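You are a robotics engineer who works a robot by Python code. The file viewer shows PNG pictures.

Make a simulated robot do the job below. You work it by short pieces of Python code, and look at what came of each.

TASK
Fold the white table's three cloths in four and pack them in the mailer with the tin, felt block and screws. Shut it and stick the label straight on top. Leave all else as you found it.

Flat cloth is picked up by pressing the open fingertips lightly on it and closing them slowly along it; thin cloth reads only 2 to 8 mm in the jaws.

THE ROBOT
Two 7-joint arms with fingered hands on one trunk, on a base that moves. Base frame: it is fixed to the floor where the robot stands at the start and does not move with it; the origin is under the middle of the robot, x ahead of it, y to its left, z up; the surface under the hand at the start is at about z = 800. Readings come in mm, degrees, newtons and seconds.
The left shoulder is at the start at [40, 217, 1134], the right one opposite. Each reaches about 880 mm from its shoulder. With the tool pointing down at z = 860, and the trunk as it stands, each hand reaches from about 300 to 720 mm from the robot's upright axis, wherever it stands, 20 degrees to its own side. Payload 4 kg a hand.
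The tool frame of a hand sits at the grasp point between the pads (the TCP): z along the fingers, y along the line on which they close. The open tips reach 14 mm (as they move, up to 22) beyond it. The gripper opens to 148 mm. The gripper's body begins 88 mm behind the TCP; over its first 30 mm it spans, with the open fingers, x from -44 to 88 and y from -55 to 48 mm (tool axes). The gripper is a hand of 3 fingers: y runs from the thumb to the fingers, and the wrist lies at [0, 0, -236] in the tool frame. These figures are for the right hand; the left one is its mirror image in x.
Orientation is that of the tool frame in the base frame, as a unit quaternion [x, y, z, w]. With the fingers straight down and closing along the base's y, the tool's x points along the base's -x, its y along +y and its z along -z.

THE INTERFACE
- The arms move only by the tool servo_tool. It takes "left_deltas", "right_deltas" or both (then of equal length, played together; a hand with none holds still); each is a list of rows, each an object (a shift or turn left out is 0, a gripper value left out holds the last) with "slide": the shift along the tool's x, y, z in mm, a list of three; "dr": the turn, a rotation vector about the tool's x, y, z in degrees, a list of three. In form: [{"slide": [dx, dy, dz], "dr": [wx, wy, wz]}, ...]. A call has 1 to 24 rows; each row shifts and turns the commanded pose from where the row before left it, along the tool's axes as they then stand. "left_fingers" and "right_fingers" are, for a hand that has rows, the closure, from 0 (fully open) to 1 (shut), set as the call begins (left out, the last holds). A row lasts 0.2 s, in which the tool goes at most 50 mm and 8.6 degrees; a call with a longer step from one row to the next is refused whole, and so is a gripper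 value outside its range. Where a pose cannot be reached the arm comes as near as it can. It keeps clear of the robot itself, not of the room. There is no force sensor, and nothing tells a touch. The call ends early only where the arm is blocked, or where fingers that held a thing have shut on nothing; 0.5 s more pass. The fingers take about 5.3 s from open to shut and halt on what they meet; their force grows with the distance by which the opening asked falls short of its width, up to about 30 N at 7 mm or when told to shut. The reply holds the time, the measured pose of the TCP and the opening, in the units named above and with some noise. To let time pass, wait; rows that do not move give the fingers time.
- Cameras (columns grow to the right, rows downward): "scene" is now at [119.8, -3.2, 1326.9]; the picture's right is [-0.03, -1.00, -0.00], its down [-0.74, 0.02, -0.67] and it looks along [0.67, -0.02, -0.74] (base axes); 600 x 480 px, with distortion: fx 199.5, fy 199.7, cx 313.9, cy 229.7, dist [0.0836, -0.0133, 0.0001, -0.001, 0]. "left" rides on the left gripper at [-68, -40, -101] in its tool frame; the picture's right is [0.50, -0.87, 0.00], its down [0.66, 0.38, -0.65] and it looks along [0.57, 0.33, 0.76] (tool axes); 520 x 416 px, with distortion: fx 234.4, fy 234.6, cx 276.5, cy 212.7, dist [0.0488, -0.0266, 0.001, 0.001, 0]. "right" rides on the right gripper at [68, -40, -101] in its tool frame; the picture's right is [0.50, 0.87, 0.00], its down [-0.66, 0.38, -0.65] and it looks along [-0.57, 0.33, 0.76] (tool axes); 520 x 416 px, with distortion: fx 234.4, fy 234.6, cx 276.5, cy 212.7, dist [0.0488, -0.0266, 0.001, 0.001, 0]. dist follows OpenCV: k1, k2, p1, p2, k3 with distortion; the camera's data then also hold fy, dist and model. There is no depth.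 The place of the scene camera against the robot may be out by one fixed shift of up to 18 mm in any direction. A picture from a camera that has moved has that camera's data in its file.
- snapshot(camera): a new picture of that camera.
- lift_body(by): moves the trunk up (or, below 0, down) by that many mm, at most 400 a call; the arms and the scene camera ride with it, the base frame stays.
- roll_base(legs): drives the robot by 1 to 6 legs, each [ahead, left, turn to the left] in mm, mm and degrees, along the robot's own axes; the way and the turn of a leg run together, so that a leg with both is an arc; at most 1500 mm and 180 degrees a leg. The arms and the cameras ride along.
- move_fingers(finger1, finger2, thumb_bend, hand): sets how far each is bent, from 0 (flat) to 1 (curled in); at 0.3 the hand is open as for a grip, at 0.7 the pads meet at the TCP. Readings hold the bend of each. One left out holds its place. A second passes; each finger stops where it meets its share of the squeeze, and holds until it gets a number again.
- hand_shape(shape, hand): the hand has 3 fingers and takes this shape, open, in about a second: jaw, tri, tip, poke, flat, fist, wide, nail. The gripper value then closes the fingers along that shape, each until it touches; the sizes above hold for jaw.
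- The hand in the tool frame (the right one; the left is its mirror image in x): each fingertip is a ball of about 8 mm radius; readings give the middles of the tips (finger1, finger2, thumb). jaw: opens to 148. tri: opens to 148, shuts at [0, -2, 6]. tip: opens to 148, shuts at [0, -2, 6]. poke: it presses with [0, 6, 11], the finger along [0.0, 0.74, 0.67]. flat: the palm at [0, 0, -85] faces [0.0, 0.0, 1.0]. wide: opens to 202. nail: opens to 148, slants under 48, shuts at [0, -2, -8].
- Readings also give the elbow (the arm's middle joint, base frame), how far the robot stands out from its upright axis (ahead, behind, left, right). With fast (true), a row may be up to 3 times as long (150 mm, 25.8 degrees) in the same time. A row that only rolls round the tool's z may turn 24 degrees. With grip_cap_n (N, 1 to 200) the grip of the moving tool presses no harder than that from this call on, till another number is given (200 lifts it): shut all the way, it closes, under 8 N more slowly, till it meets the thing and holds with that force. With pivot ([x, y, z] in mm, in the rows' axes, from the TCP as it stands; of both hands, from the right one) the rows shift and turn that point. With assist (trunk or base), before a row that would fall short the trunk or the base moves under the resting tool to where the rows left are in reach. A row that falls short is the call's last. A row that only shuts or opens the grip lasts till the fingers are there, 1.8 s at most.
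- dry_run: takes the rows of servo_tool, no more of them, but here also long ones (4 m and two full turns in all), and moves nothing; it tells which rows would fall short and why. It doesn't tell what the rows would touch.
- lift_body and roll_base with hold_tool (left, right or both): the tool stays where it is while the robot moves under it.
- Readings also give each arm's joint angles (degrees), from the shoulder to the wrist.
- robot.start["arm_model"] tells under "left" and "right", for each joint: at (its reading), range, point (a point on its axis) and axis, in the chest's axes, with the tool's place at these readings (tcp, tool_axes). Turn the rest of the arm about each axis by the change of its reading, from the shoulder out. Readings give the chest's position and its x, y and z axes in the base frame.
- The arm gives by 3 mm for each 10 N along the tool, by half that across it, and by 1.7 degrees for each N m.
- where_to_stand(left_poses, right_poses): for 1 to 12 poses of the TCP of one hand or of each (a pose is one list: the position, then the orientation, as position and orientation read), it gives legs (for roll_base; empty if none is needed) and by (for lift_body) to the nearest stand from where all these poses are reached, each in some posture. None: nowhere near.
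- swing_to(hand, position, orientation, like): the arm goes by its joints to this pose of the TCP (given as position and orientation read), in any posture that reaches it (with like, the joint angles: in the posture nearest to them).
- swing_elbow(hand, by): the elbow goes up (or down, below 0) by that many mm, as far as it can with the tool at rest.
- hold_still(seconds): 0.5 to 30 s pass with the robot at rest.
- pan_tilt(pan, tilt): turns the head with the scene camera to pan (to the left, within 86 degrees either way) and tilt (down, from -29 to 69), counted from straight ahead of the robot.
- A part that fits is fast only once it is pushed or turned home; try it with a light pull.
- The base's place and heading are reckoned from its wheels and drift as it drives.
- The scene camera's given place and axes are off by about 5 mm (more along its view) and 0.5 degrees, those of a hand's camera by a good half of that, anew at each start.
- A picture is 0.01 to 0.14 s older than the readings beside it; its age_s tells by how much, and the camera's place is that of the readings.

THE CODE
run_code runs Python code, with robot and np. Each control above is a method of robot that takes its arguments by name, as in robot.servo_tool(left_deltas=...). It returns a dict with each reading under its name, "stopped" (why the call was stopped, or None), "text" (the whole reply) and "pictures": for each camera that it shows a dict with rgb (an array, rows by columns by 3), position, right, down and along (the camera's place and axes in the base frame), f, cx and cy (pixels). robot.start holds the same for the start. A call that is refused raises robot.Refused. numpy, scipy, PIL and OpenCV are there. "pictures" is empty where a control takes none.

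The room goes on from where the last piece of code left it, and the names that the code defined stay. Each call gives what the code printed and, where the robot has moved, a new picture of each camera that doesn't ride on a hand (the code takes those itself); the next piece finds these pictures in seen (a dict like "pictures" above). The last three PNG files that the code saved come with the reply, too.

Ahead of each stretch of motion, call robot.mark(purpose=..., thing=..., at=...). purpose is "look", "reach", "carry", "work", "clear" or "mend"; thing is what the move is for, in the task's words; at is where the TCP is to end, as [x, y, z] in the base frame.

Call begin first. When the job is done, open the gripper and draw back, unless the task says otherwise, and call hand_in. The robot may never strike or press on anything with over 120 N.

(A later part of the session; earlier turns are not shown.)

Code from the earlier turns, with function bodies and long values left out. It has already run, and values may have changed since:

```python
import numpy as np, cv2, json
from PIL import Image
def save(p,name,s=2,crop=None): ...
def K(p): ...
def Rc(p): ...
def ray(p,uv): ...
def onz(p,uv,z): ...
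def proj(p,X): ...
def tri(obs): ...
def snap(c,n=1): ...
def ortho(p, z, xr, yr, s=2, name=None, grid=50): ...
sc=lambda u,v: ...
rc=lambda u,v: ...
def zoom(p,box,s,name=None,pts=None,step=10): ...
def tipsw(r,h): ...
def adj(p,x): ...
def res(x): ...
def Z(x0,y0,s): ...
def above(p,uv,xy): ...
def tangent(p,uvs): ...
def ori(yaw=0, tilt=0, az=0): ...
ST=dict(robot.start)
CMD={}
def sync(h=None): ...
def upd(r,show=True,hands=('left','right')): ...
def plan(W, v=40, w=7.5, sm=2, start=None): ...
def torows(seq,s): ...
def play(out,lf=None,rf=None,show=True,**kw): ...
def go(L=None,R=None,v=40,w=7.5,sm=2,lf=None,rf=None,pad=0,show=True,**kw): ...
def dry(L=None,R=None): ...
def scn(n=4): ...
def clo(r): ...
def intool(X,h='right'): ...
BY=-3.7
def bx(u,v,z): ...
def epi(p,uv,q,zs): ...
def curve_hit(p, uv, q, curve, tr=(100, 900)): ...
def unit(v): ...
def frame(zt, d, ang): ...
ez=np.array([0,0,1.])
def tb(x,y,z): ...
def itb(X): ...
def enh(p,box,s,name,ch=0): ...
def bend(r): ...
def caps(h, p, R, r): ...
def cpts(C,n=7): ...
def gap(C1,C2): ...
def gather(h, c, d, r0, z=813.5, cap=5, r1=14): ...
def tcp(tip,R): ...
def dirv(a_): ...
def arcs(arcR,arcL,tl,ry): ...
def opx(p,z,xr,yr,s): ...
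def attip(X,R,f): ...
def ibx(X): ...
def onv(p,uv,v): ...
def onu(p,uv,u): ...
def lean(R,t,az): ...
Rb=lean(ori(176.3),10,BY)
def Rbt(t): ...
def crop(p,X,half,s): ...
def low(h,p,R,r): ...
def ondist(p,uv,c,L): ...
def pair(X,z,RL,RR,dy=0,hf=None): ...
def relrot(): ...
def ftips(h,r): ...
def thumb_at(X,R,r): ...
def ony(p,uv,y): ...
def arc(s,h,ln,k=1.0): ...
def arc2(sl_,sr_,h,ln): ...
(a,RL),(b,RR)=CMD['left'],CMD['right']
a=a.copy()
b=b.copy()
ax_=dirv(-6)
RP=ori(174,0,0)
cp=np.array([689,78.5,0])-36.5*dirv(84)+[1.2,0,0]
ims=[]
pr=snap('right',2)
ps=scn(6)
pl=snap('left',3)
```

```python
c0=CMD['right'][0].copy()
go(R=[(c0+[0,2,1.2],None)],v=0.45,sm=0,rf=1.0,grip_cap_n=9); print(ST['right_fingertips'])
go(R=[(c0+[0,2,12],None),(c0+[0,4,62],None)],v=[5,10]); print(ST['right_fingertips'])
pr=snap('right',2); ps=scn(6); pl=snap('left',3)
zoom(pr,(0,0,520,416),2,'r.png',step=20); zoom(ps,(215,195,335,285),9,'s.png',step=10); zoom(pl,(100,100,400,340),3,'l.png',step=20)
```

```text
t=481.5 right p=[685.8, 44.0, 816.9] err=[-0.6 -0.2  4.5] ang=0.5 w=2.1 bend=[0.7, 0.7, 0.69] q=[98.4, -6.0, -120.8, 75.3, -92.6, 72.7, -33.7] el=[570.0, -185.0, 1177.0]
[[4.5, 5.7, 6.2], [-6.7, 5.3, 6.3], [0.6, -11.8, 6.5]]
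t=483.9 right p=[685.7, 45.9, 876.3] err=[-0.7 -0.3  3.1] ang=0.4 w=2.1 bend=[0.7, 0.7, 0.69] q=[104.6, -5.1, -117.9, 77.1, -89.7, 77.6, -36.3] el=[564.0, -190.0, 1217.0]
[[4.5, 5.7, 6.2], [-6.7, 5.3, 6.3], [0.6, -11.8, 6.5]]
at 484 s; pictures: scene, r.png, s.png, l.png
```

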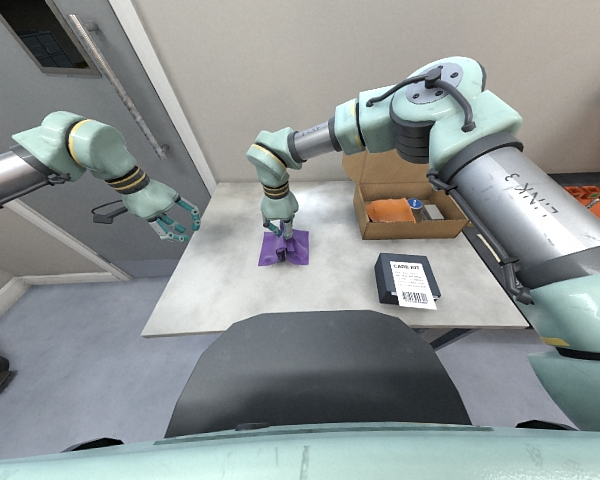

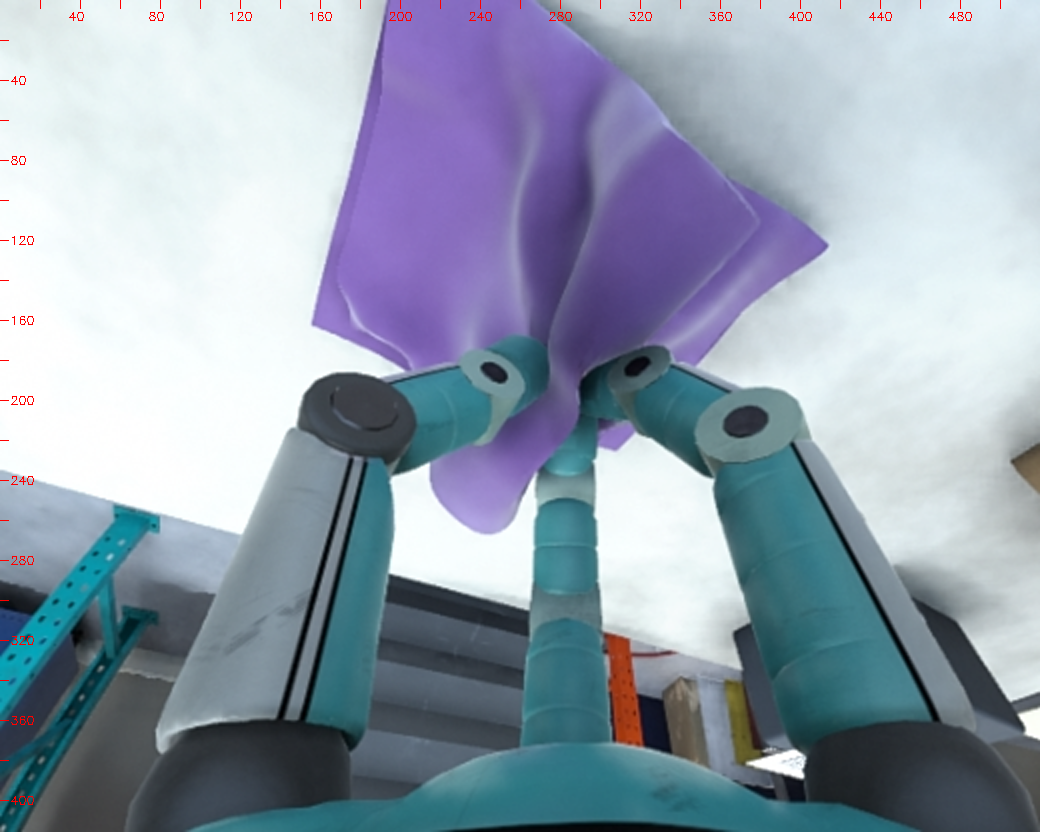

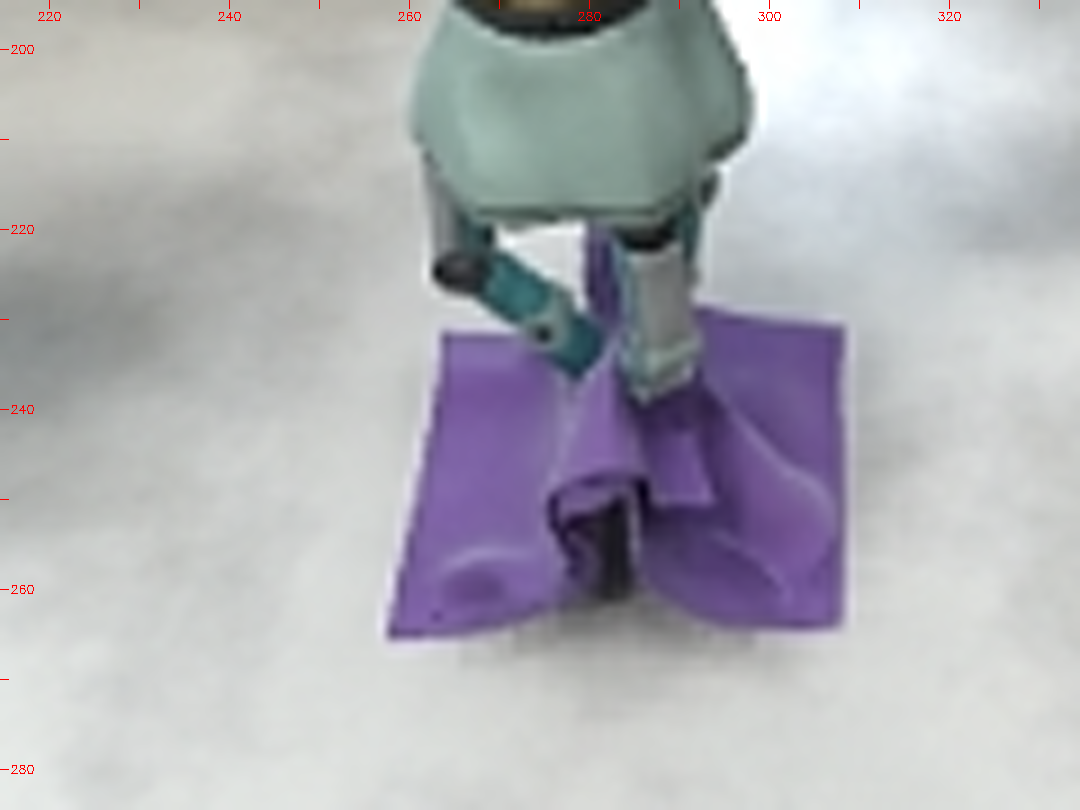

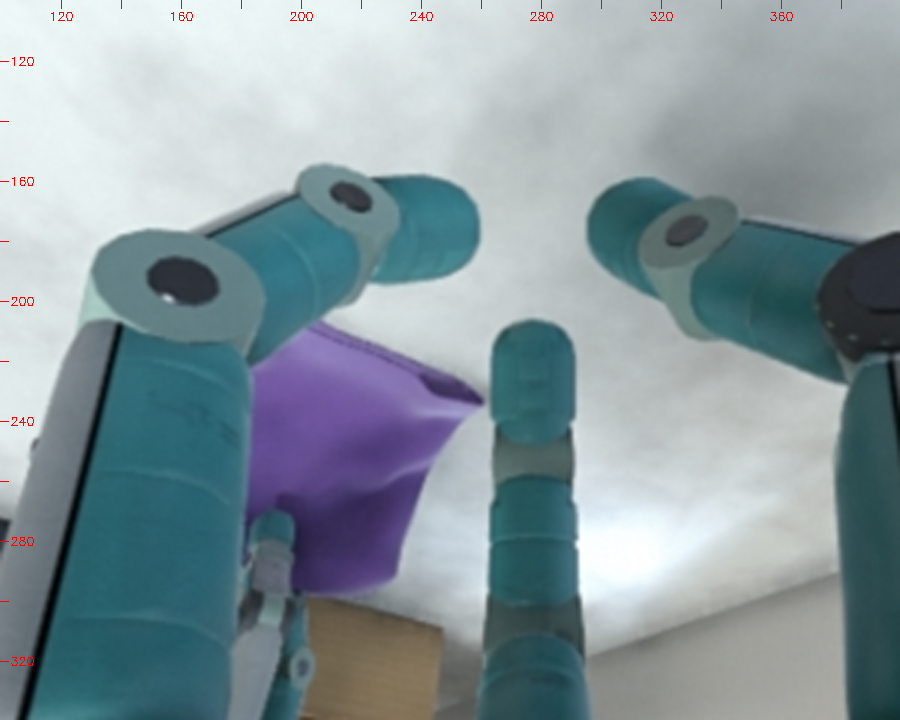

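```python
robot.mark(purpose='carry',thing='purple cloth',at=[715,-20,1005])
go(R=[(np.array([687,46,945.]),None),(np.array([696,30,985]),lean(ori(175),2,BY)),(np.array([715,-20,1005]),lean(ori(176),6,BY))],v=18,pad=2)
print(ST['right_fingertips'])
pl=snap('left',3); pr=snap('right',3); ps=scn(8)
zoom(pl,(120,180,340,400),4,'l.png',step=20); zoom(pr,(0,0,520,416),2,'r.png',step=20); zoom(ps,(255,150,345,255),9,'s.png')
```

```text
t=486.8 right p=[713.3, -19.8, 1008.1] err=[-1.7  0.2  3.1] ang=0.3 w=2.1 bend=[0.7, 0.7, 0.69] q=[118.9, 4.7, -115.3, 82.3, -88.0, 85.0, -46.1] el=[534.0, -250.0, 1305.0]
[[4.5, 5.7, 6.2], [-6.7, 5.3, 6.3], [0.6, -11.8, 6.5]]
at 488 s; pictures: scene, l.png, r.png, s.png
```

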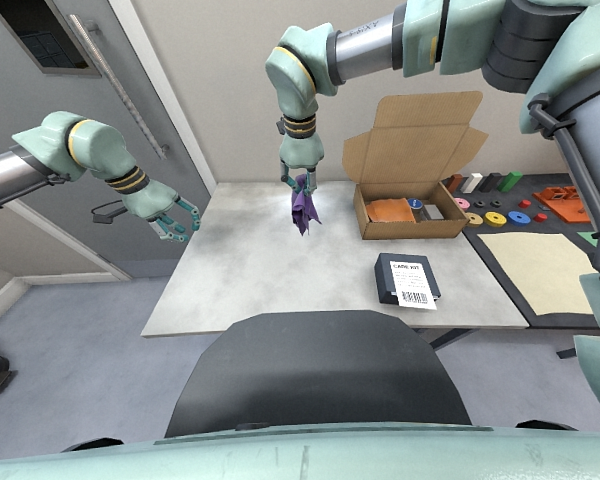

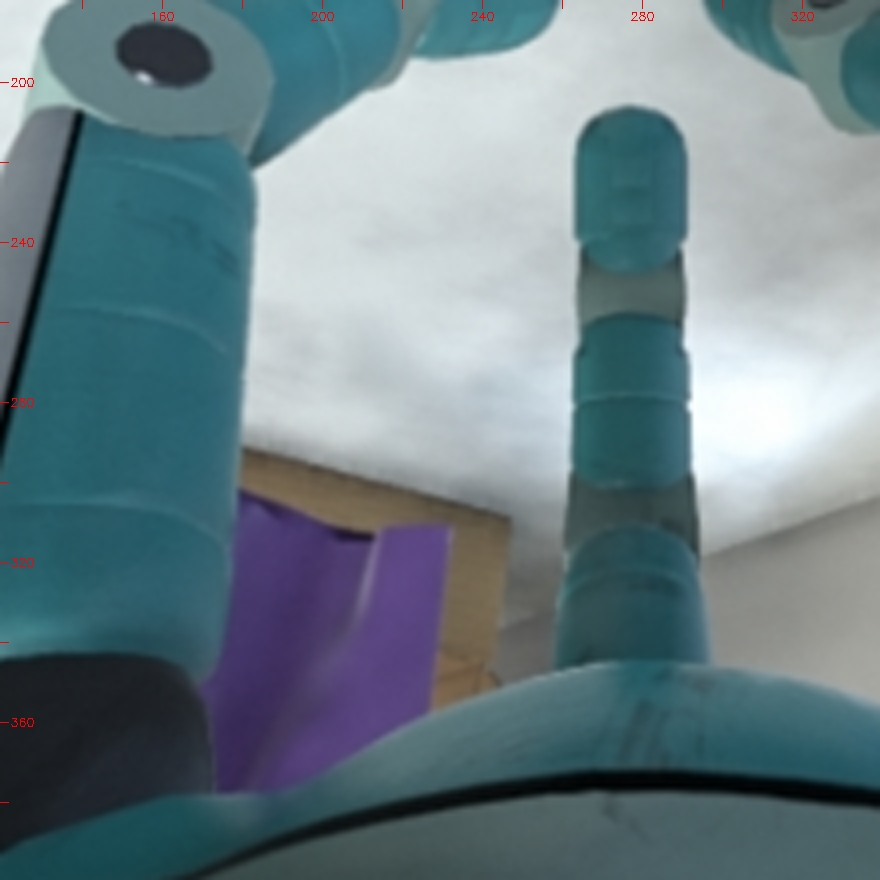

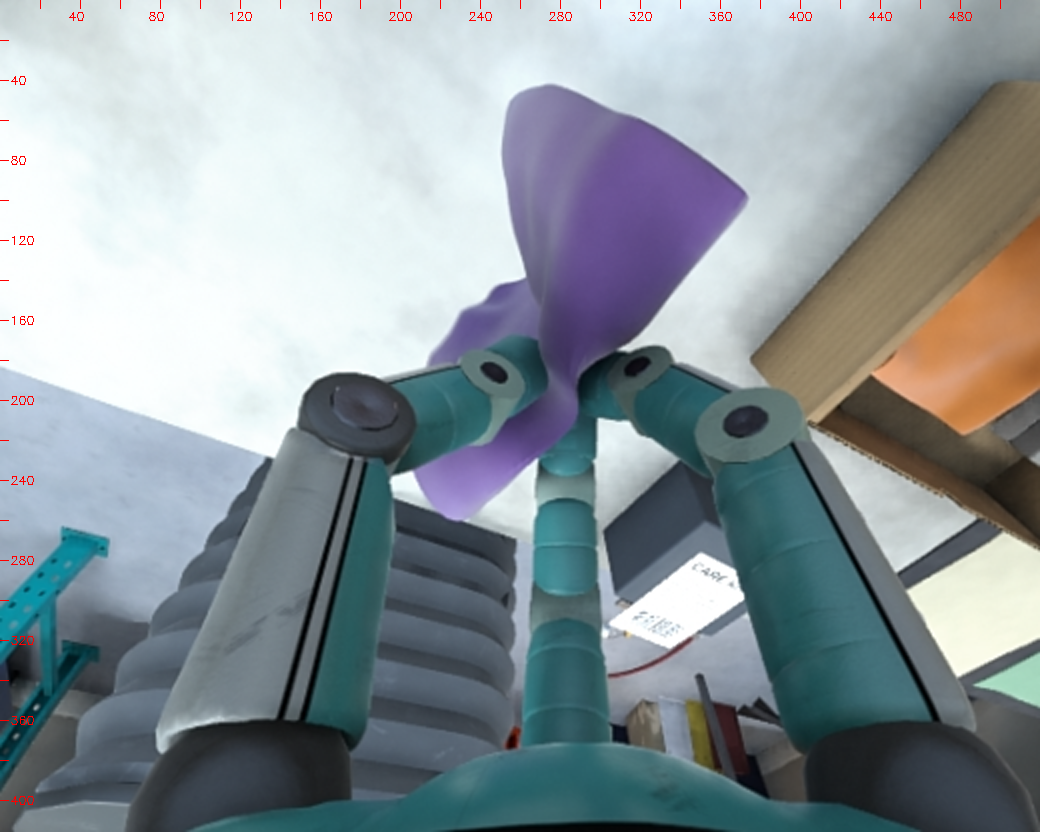

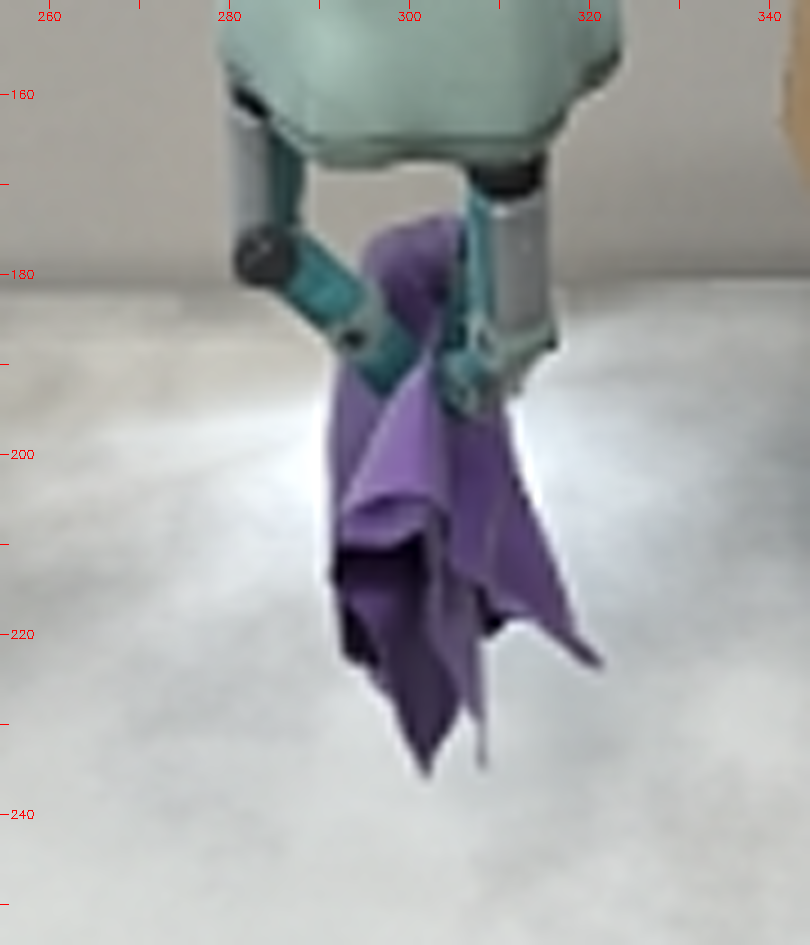

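```python
P=[(np.array([745,-85,1008.]),Rb),(bx(-10,215,998),Rb),(bx(-6,178,966),Rb),(bx(-4,140,954),Rbt(4)),(bx(-3,110,944),Rbt(12)),(bx(-3,85,926),Rbt(20)),(bx(-3,62,906),Rbt(26))]
robot.mark(purpose='carry',thing='purple cloth',at=bx(-2,-16,862).round().tolist())
go(R=P,v=[26,26,20,16,15,14,14])
pr=snap('right',2); ps=scn(8); pl=snap('left',4)
zoom(pr,(0,0,520,416),2,'r.png',step=20); zoom(ps,(330,165,430,245),10,'s.png'); zoom(pl,(170,260,280,370),7,'l.png',step=20)
```

```text
t=492.8 right p=[783.0, -298.4, 909.0] err=[-1.   0.5  3. ] ang=0.5 w=1.8 bend=[0.7, 0.7, 0.69] q=[99.8, 44.7, -111.9, 75.0, -76.7, 66.9, -87.0] el=[468.0, -480.0, 1175.0]
at 493 s; pictures: scene, r.png, s.png, l.png
```

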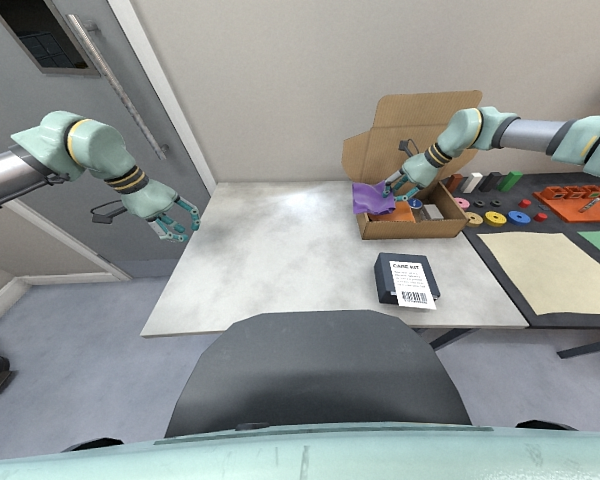

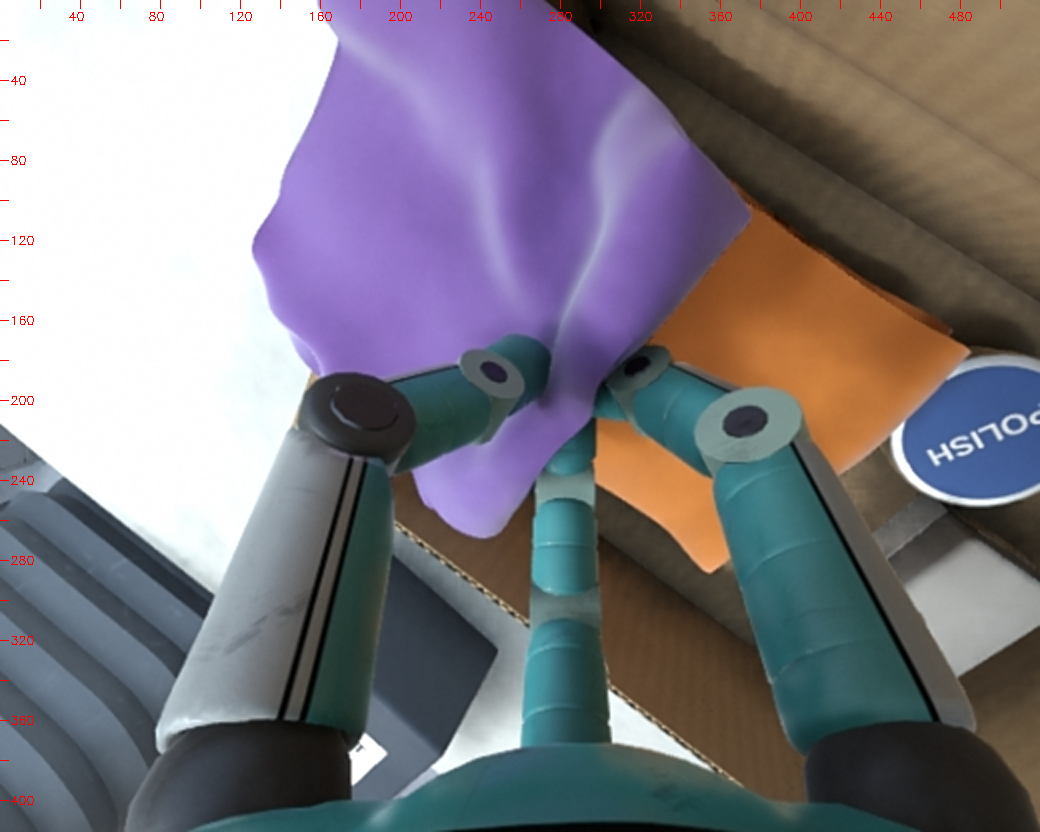

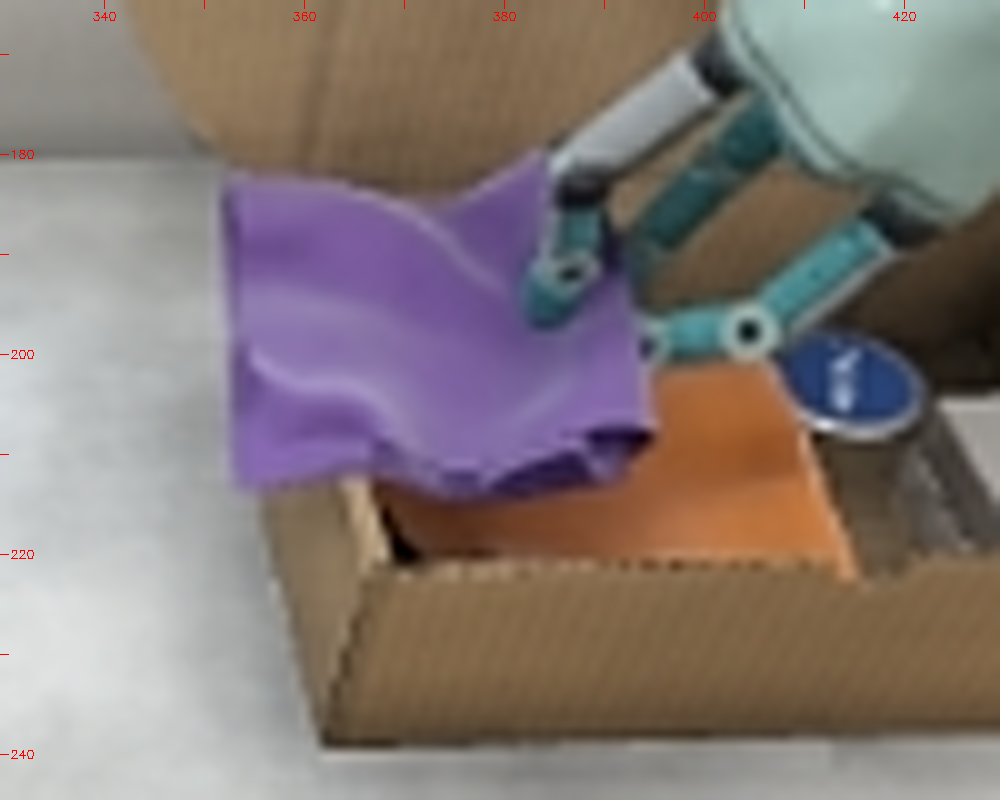

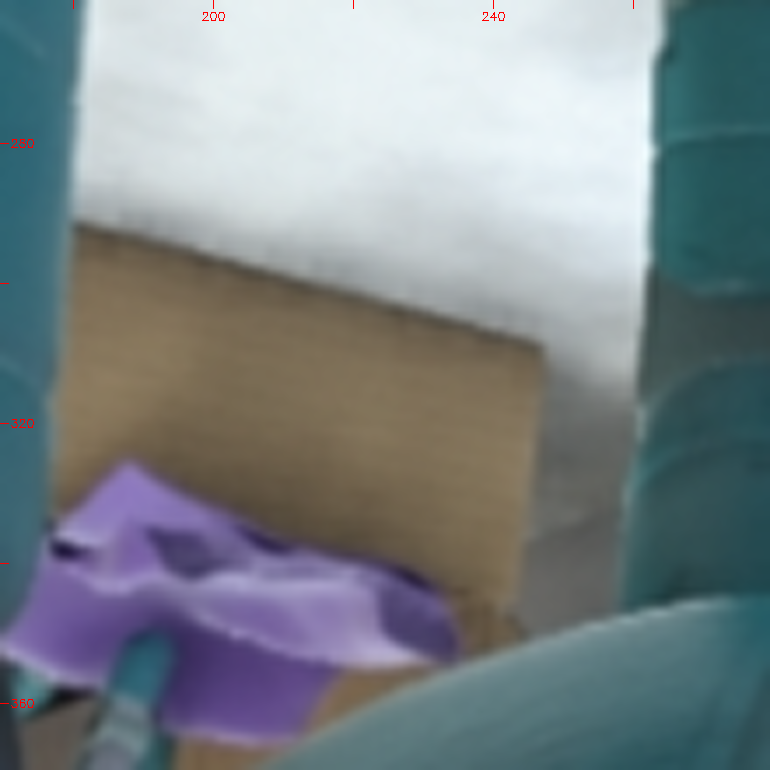

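```python
P=[(bx(-2,35,889),Rbt(28)),(bx(-2,8,874),Rbt(30)),(bx(-2,-20,858),Rbt(32))]
go(R=P,v=12)
pr=snap('right',2); ps=scn(6)
zoom(pr,(0,0,520,416),2,'r.png',step=20); zoom(ps,(330,155,470,250),7,'s.png')
```

```text
t=495.2 right p=[779.1, -381.5, 860.2] err=[-0.6 -0.7  2.2] ang=0.4 w=1.8 bend=[0.71, 0.7, 0.69] q=[89.4, 48.4, -106.8, 58.6, -68.4, 73.6, -111.5] el=[454.0, -496.0, 1127.0]
at 495 s; pictures: scene, r.png, s.png
```

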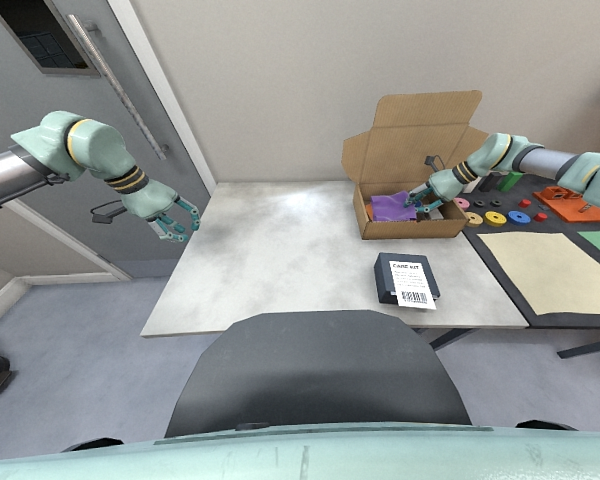

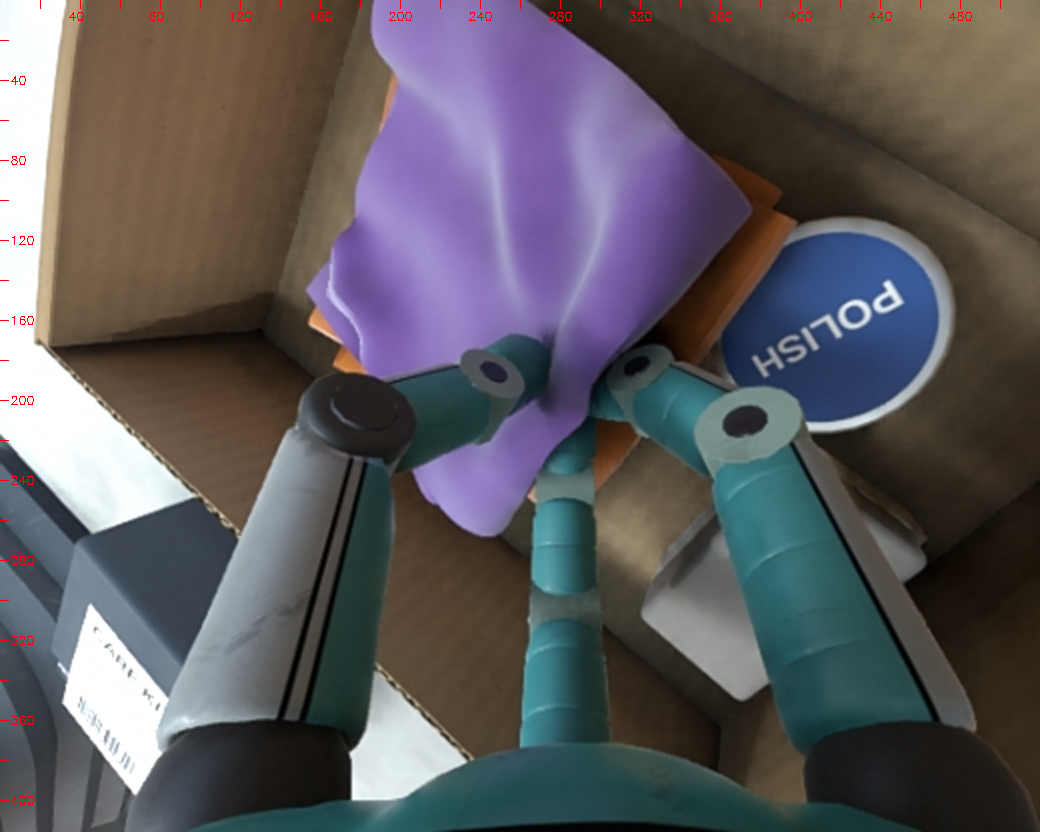

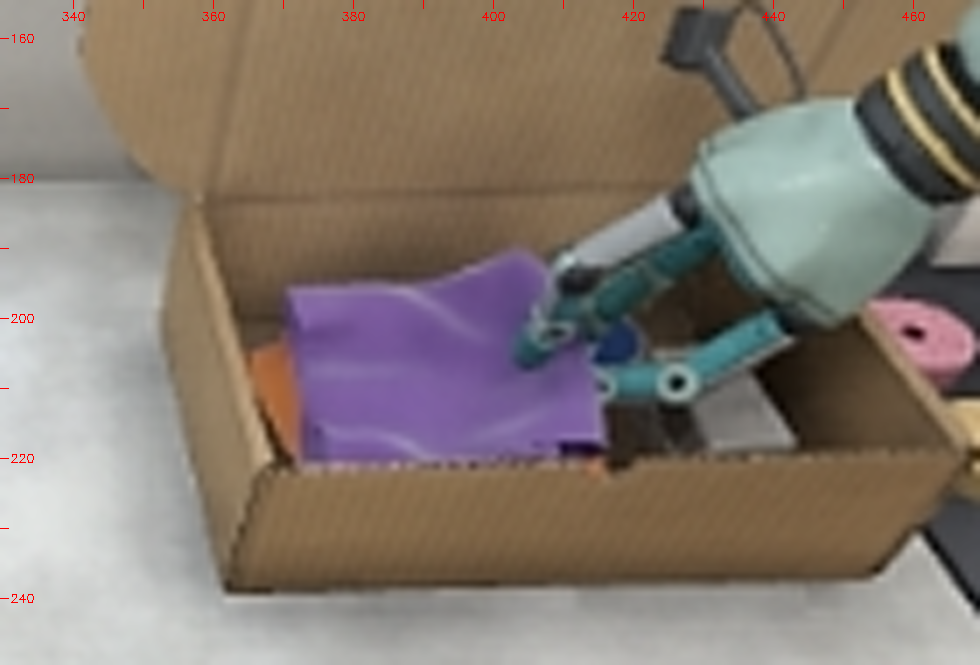

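```python
robot.mark(purpose='clear',thing='purple cloth',at=bx(-45,10,1000).round().tolist())
go(R=[(bx(-2,-25,860),Rbt(32)),(bx(-3,-35,868),Rbt(31))],v=3,sm=0,rf=clo(21),grip_cap_n=30)
go(R=[(bx(-5,-44,895),Rbt(28)),(bx(-25,-20,975),Rbt(18))],v=[14,24])
pr=snap('right',4); ps=scn(8)
zoom(pr,(0,0,520,416),2,'r.png',step=20); zoom(ps,(330,80,500,250),6,'s.png'); ortho(pr,0,(-500,600),(-1100,100),0.9,'o.png',grid=100)
```

```text
t=497.1 right p=[777.3, -395.8, 870.4] err=[-0.4 -0.1  2.4] ang=0.5 w=26.2 bend=[0.63, 0.63, 0.63] q=[90.7, 49.0, -107.2, 57.2, -69.1, 76.2, -113.5] el=[452.0, -499.0, 1133.0]
t=499.1 right p=[755.7, -379.6, 977.6] err=[-1.1 -0.3  2.6] ang=0.4 w=26.2 bend=[0.63, 0.63, 0.63] q=[111.9, 50.1, -117.0, 75.5, -83.5, 80.7, -93.8] el=[431.0, -504.0, 1221.0]
at 499 s; pictures: scene, r.png, s.png, o.png
```

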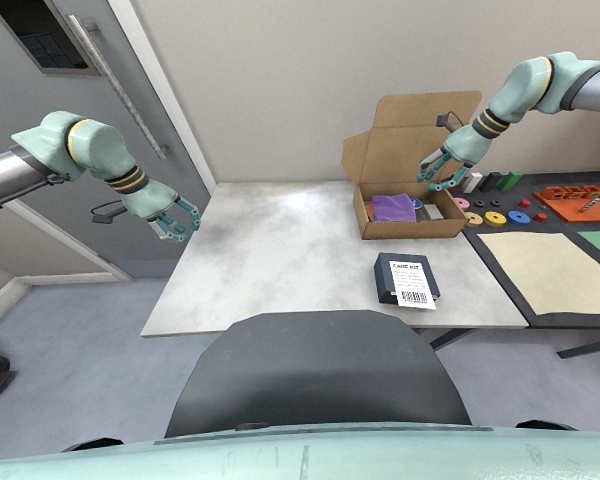

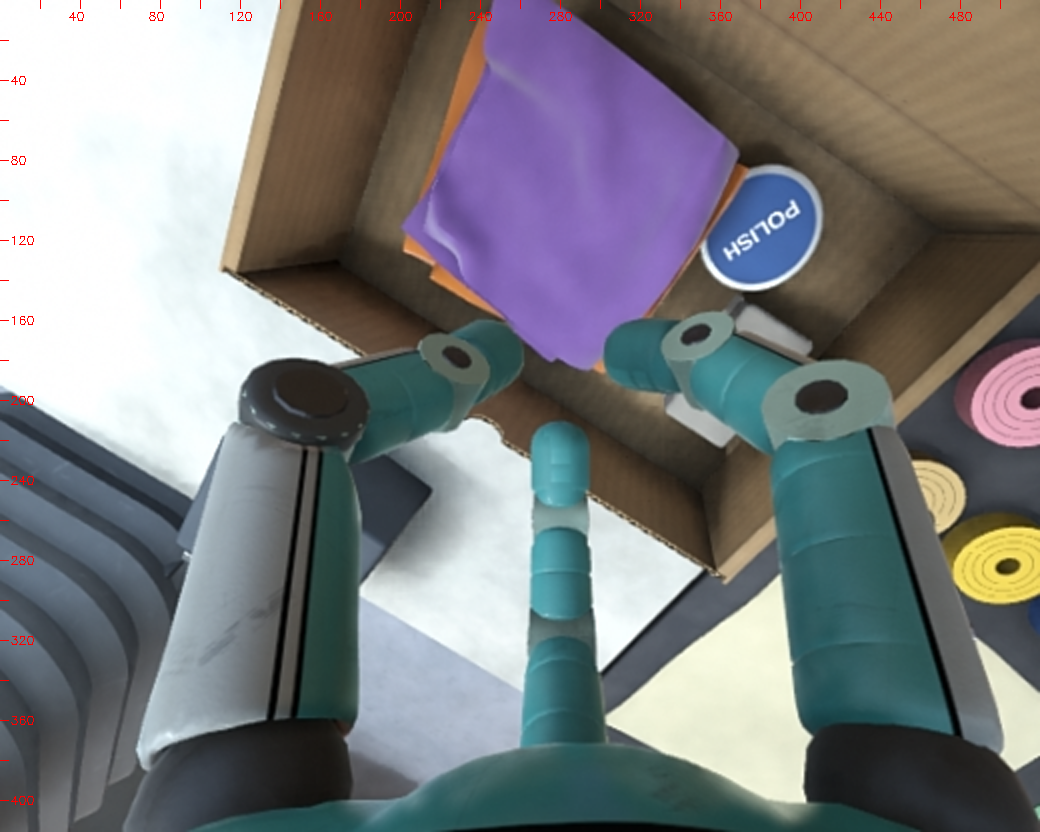

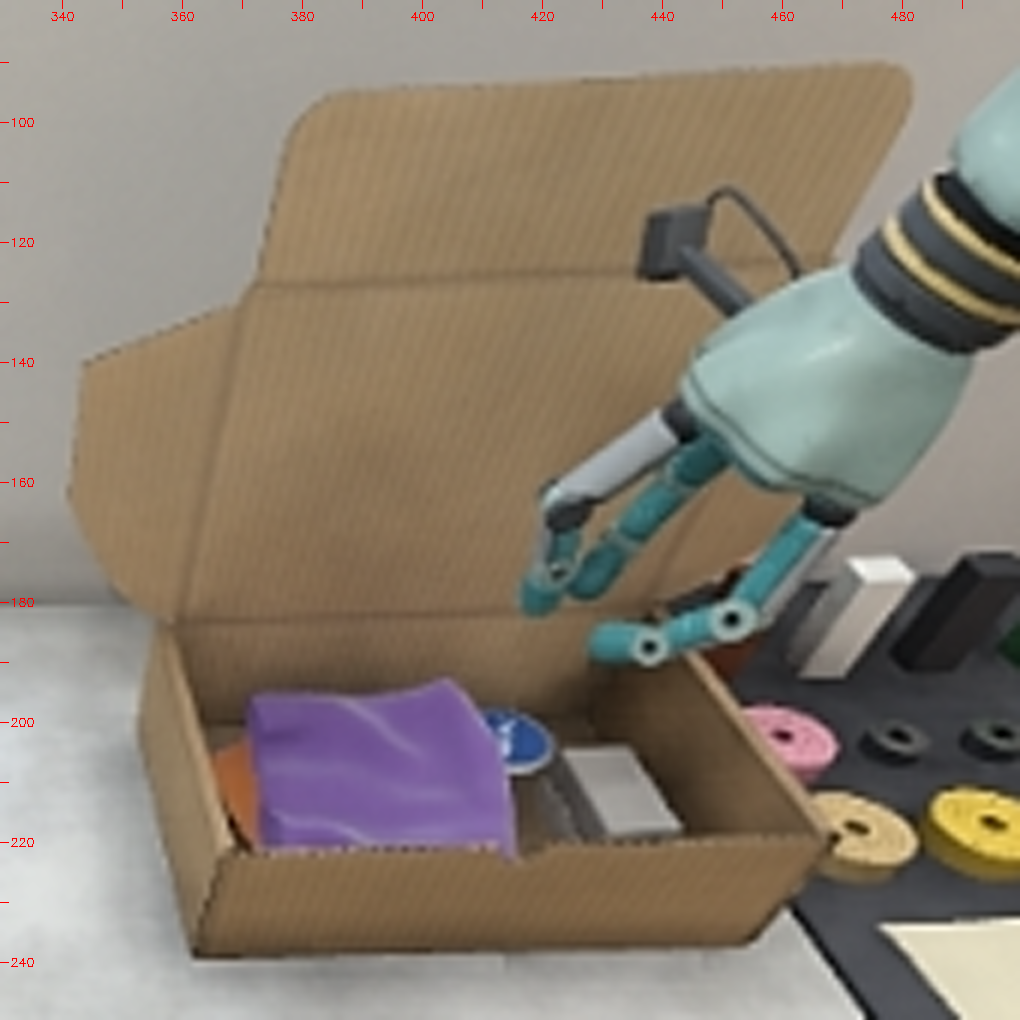

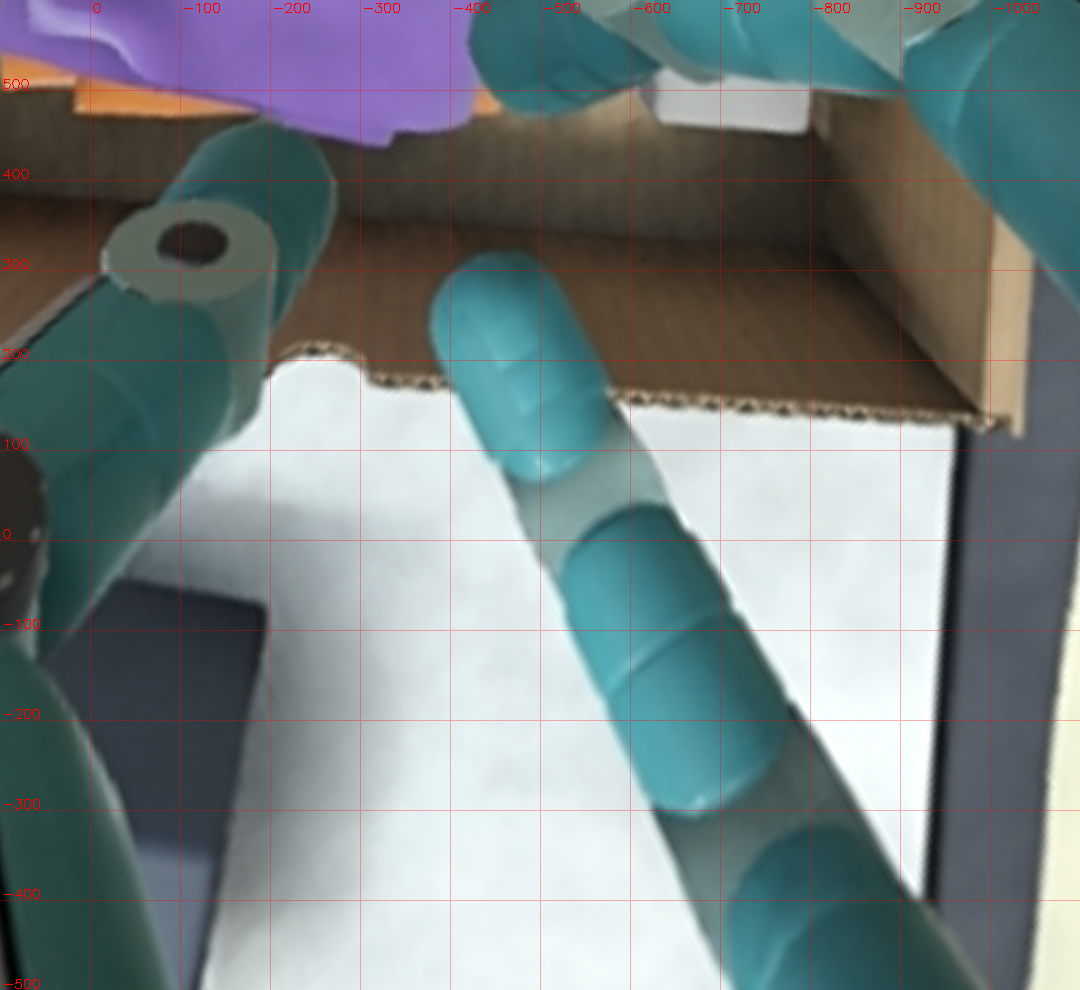

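```python
S0=robot.start['pictures']; print(S0.keys())
ims=[ortho(ps,0,(-300,900),(-1000,100),0.55,None,grid=100)]
for k in S0:
    try:
        p=dict(S0[k]); 
        if 'fy' not in p: p['fy']=p['f']
        ims.append(ortho(p,0,(-300,900),(-1000,100),0.55,None,grid=100))
    except Exception as e: print(k,e)
while len(ims)<4: ims.append(ims[0]*0)
Image.fromarray(np.vstack([np.hstack(ims[:2]),np.hstack(ims[2:4])])).save('o.png')
```

```text
dict_keys(['scene', 'right', 'left'])
at 499 s; pictures: o.png
```

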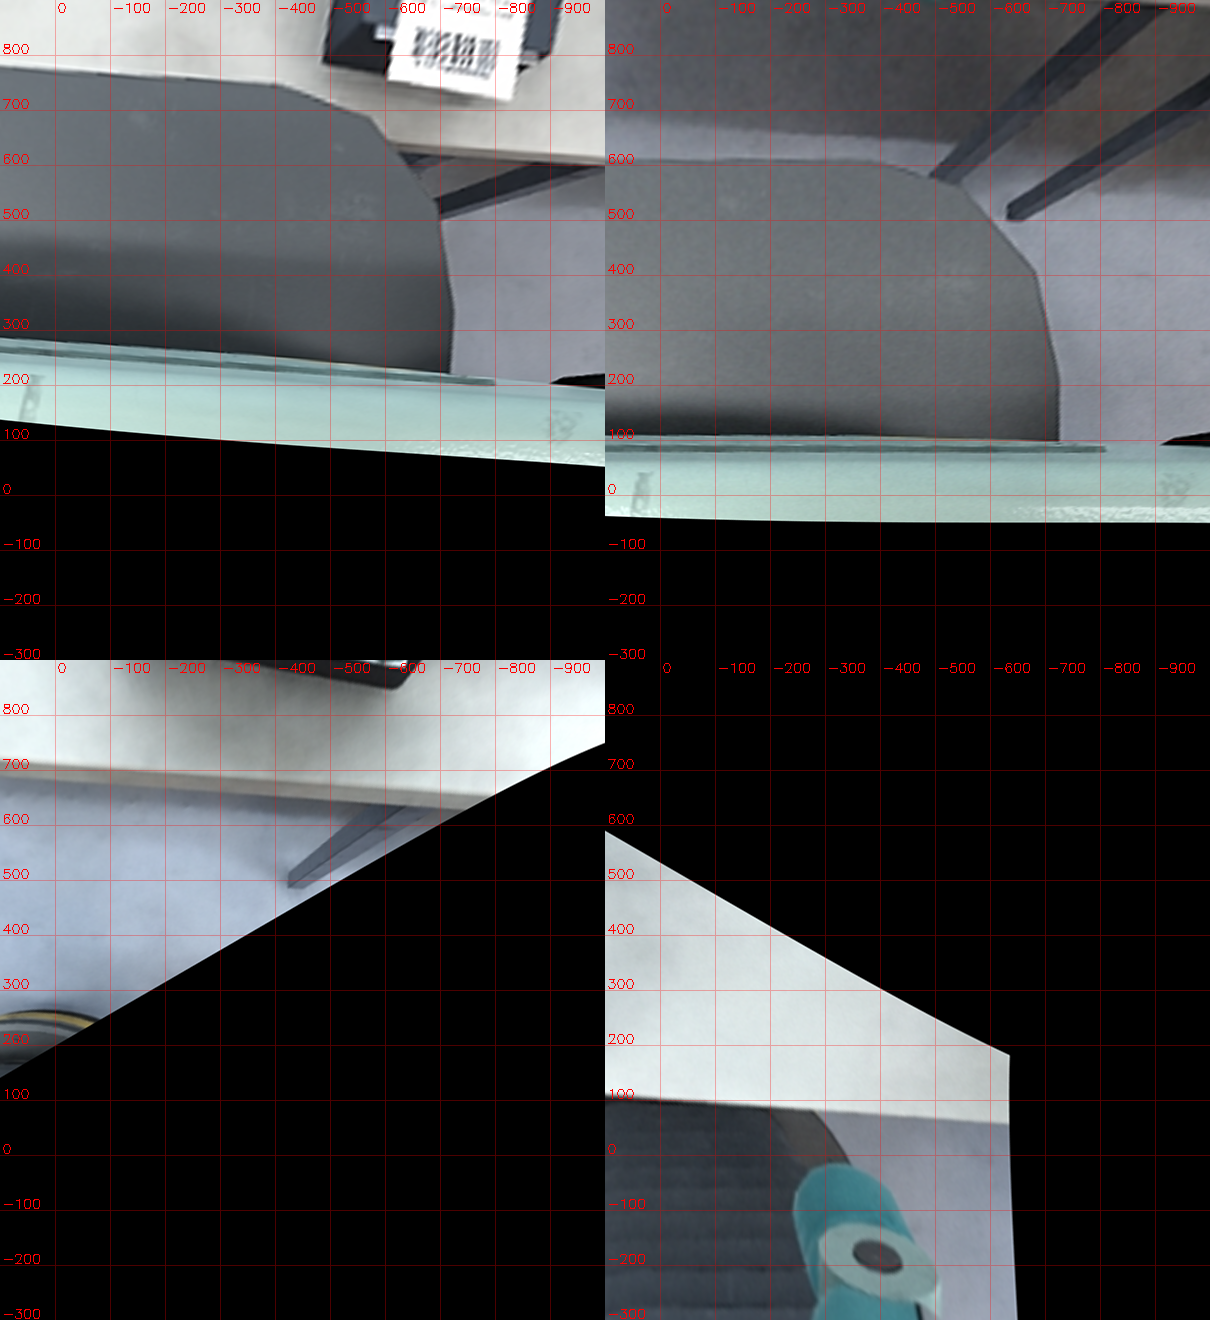

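```python
RFR=ori(BY+45,75,BY+45); RFL=ori(BY+135,75,BY-45)
PR=[(bx(-25,20,1002),ori(110,40,60)),(bx(-12,57,1005),RFR)]
PL=[(np.array([750,260,965.]),ori(140,42,-58)),(bx(-12,567,1005),RFL)]
r=dry(PL,PR); print(r['text'][:300])
if 'fall short' not in r['text']:
    robot.mark(purpose='reach',thing='mailer dust flaps',at=bx(-12,-255,1005).round().tolist())
    go(L=PL,R=PR,v=30,w=8,lf=clo(45),rf=clo(45))
    r=robot.roll_base(legs=[[-4,-312,0]]); print(r['stopped'],r['robot x, y, heading'],r['time']); upd(r); sync()
    ps=scn(8); pr=snap('right',3); pl=snap('left',3)
    zoom(ps,(190,60,450,330),4,'s.png'); zoom(pr,(0,0,520,416),2,'r.png',step=20); zoom(pl,(0,0,520,416),2,'l.png',step=20)
```

```text
every row is in reach
left fingertips at the last pose, as now bent (base frame): [[799.0, 198.0, 985.0], [805.0, 192.0, 1019.0], [824.0, 215.0, 1002.0]]
right fingertips at the last pose, as now bent (base frame): [[767.0, -294.0, 988.0], [775.0, -289.0, 1024.0], [792.0, -315.0, 1006.0]]
every row is in reach
left fingertips at the last pose, as now bent (base frame): [[799.0, 198.0, 985.0], [805.0, 192.0, 1019.0], [824.0, 215.0, 1002.0]]
right fingertips at the last pose, as now bent (base frame): [[767.0, -294.0, 988.0], [775.0, -289.0, 1024.0], [792.0, -315.0, 1006.0]]
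t=503.7 left p=[804.6, 205.1, 1003.6] err=[-3.  -0.5 -1.4] ang=0.3 w=73.8 bend=[0.5, 0.5, 0.5] q=[49.9, 64.0, -48.4, 103.0, -83.0, 30.2, 51.8] el=[410.0, 515.0, 1037.0]
t=503.7 right p=[772.8, -303.2, 1007.3] err=[-1.9  0.1  2.3] ang=0.3 w=73.1 bend=[0.5, 0.5, 0.5] q=[86.4, 68.5, -97.8, 102.0, -29.2, 13.4, 15.9] el=[347.0, -564.0, 1124.0]
None [159.5, -320.6, -3.2] 506.3
t=506.3 left p=[778.7, -105.2, 1003.2] err=[ -28.9 -310.8   -1.8] ang=0.4 w=73.8 bend=[0.5, 0.5, 0.5] q=[49.9, 63.9, -48.5, 102.9, -83.0, 30.3, 51.7] el=[381.0, 202.0, 1037.0]
t=506.3 right p=[750.6, -614.0, 1006.5] err=[ -24.1 -310.7    1.5] ang=0.6 w=73.1 bend=[0.5, 0.5, 0.5] q=[85.6, 68.5, -97.0, 101.8, -28.8, 13.7, 15.4] el=[326.0, -877.0, 1122.0]
at 506 s; pictures: scene, s.png, r.png, l.png
```

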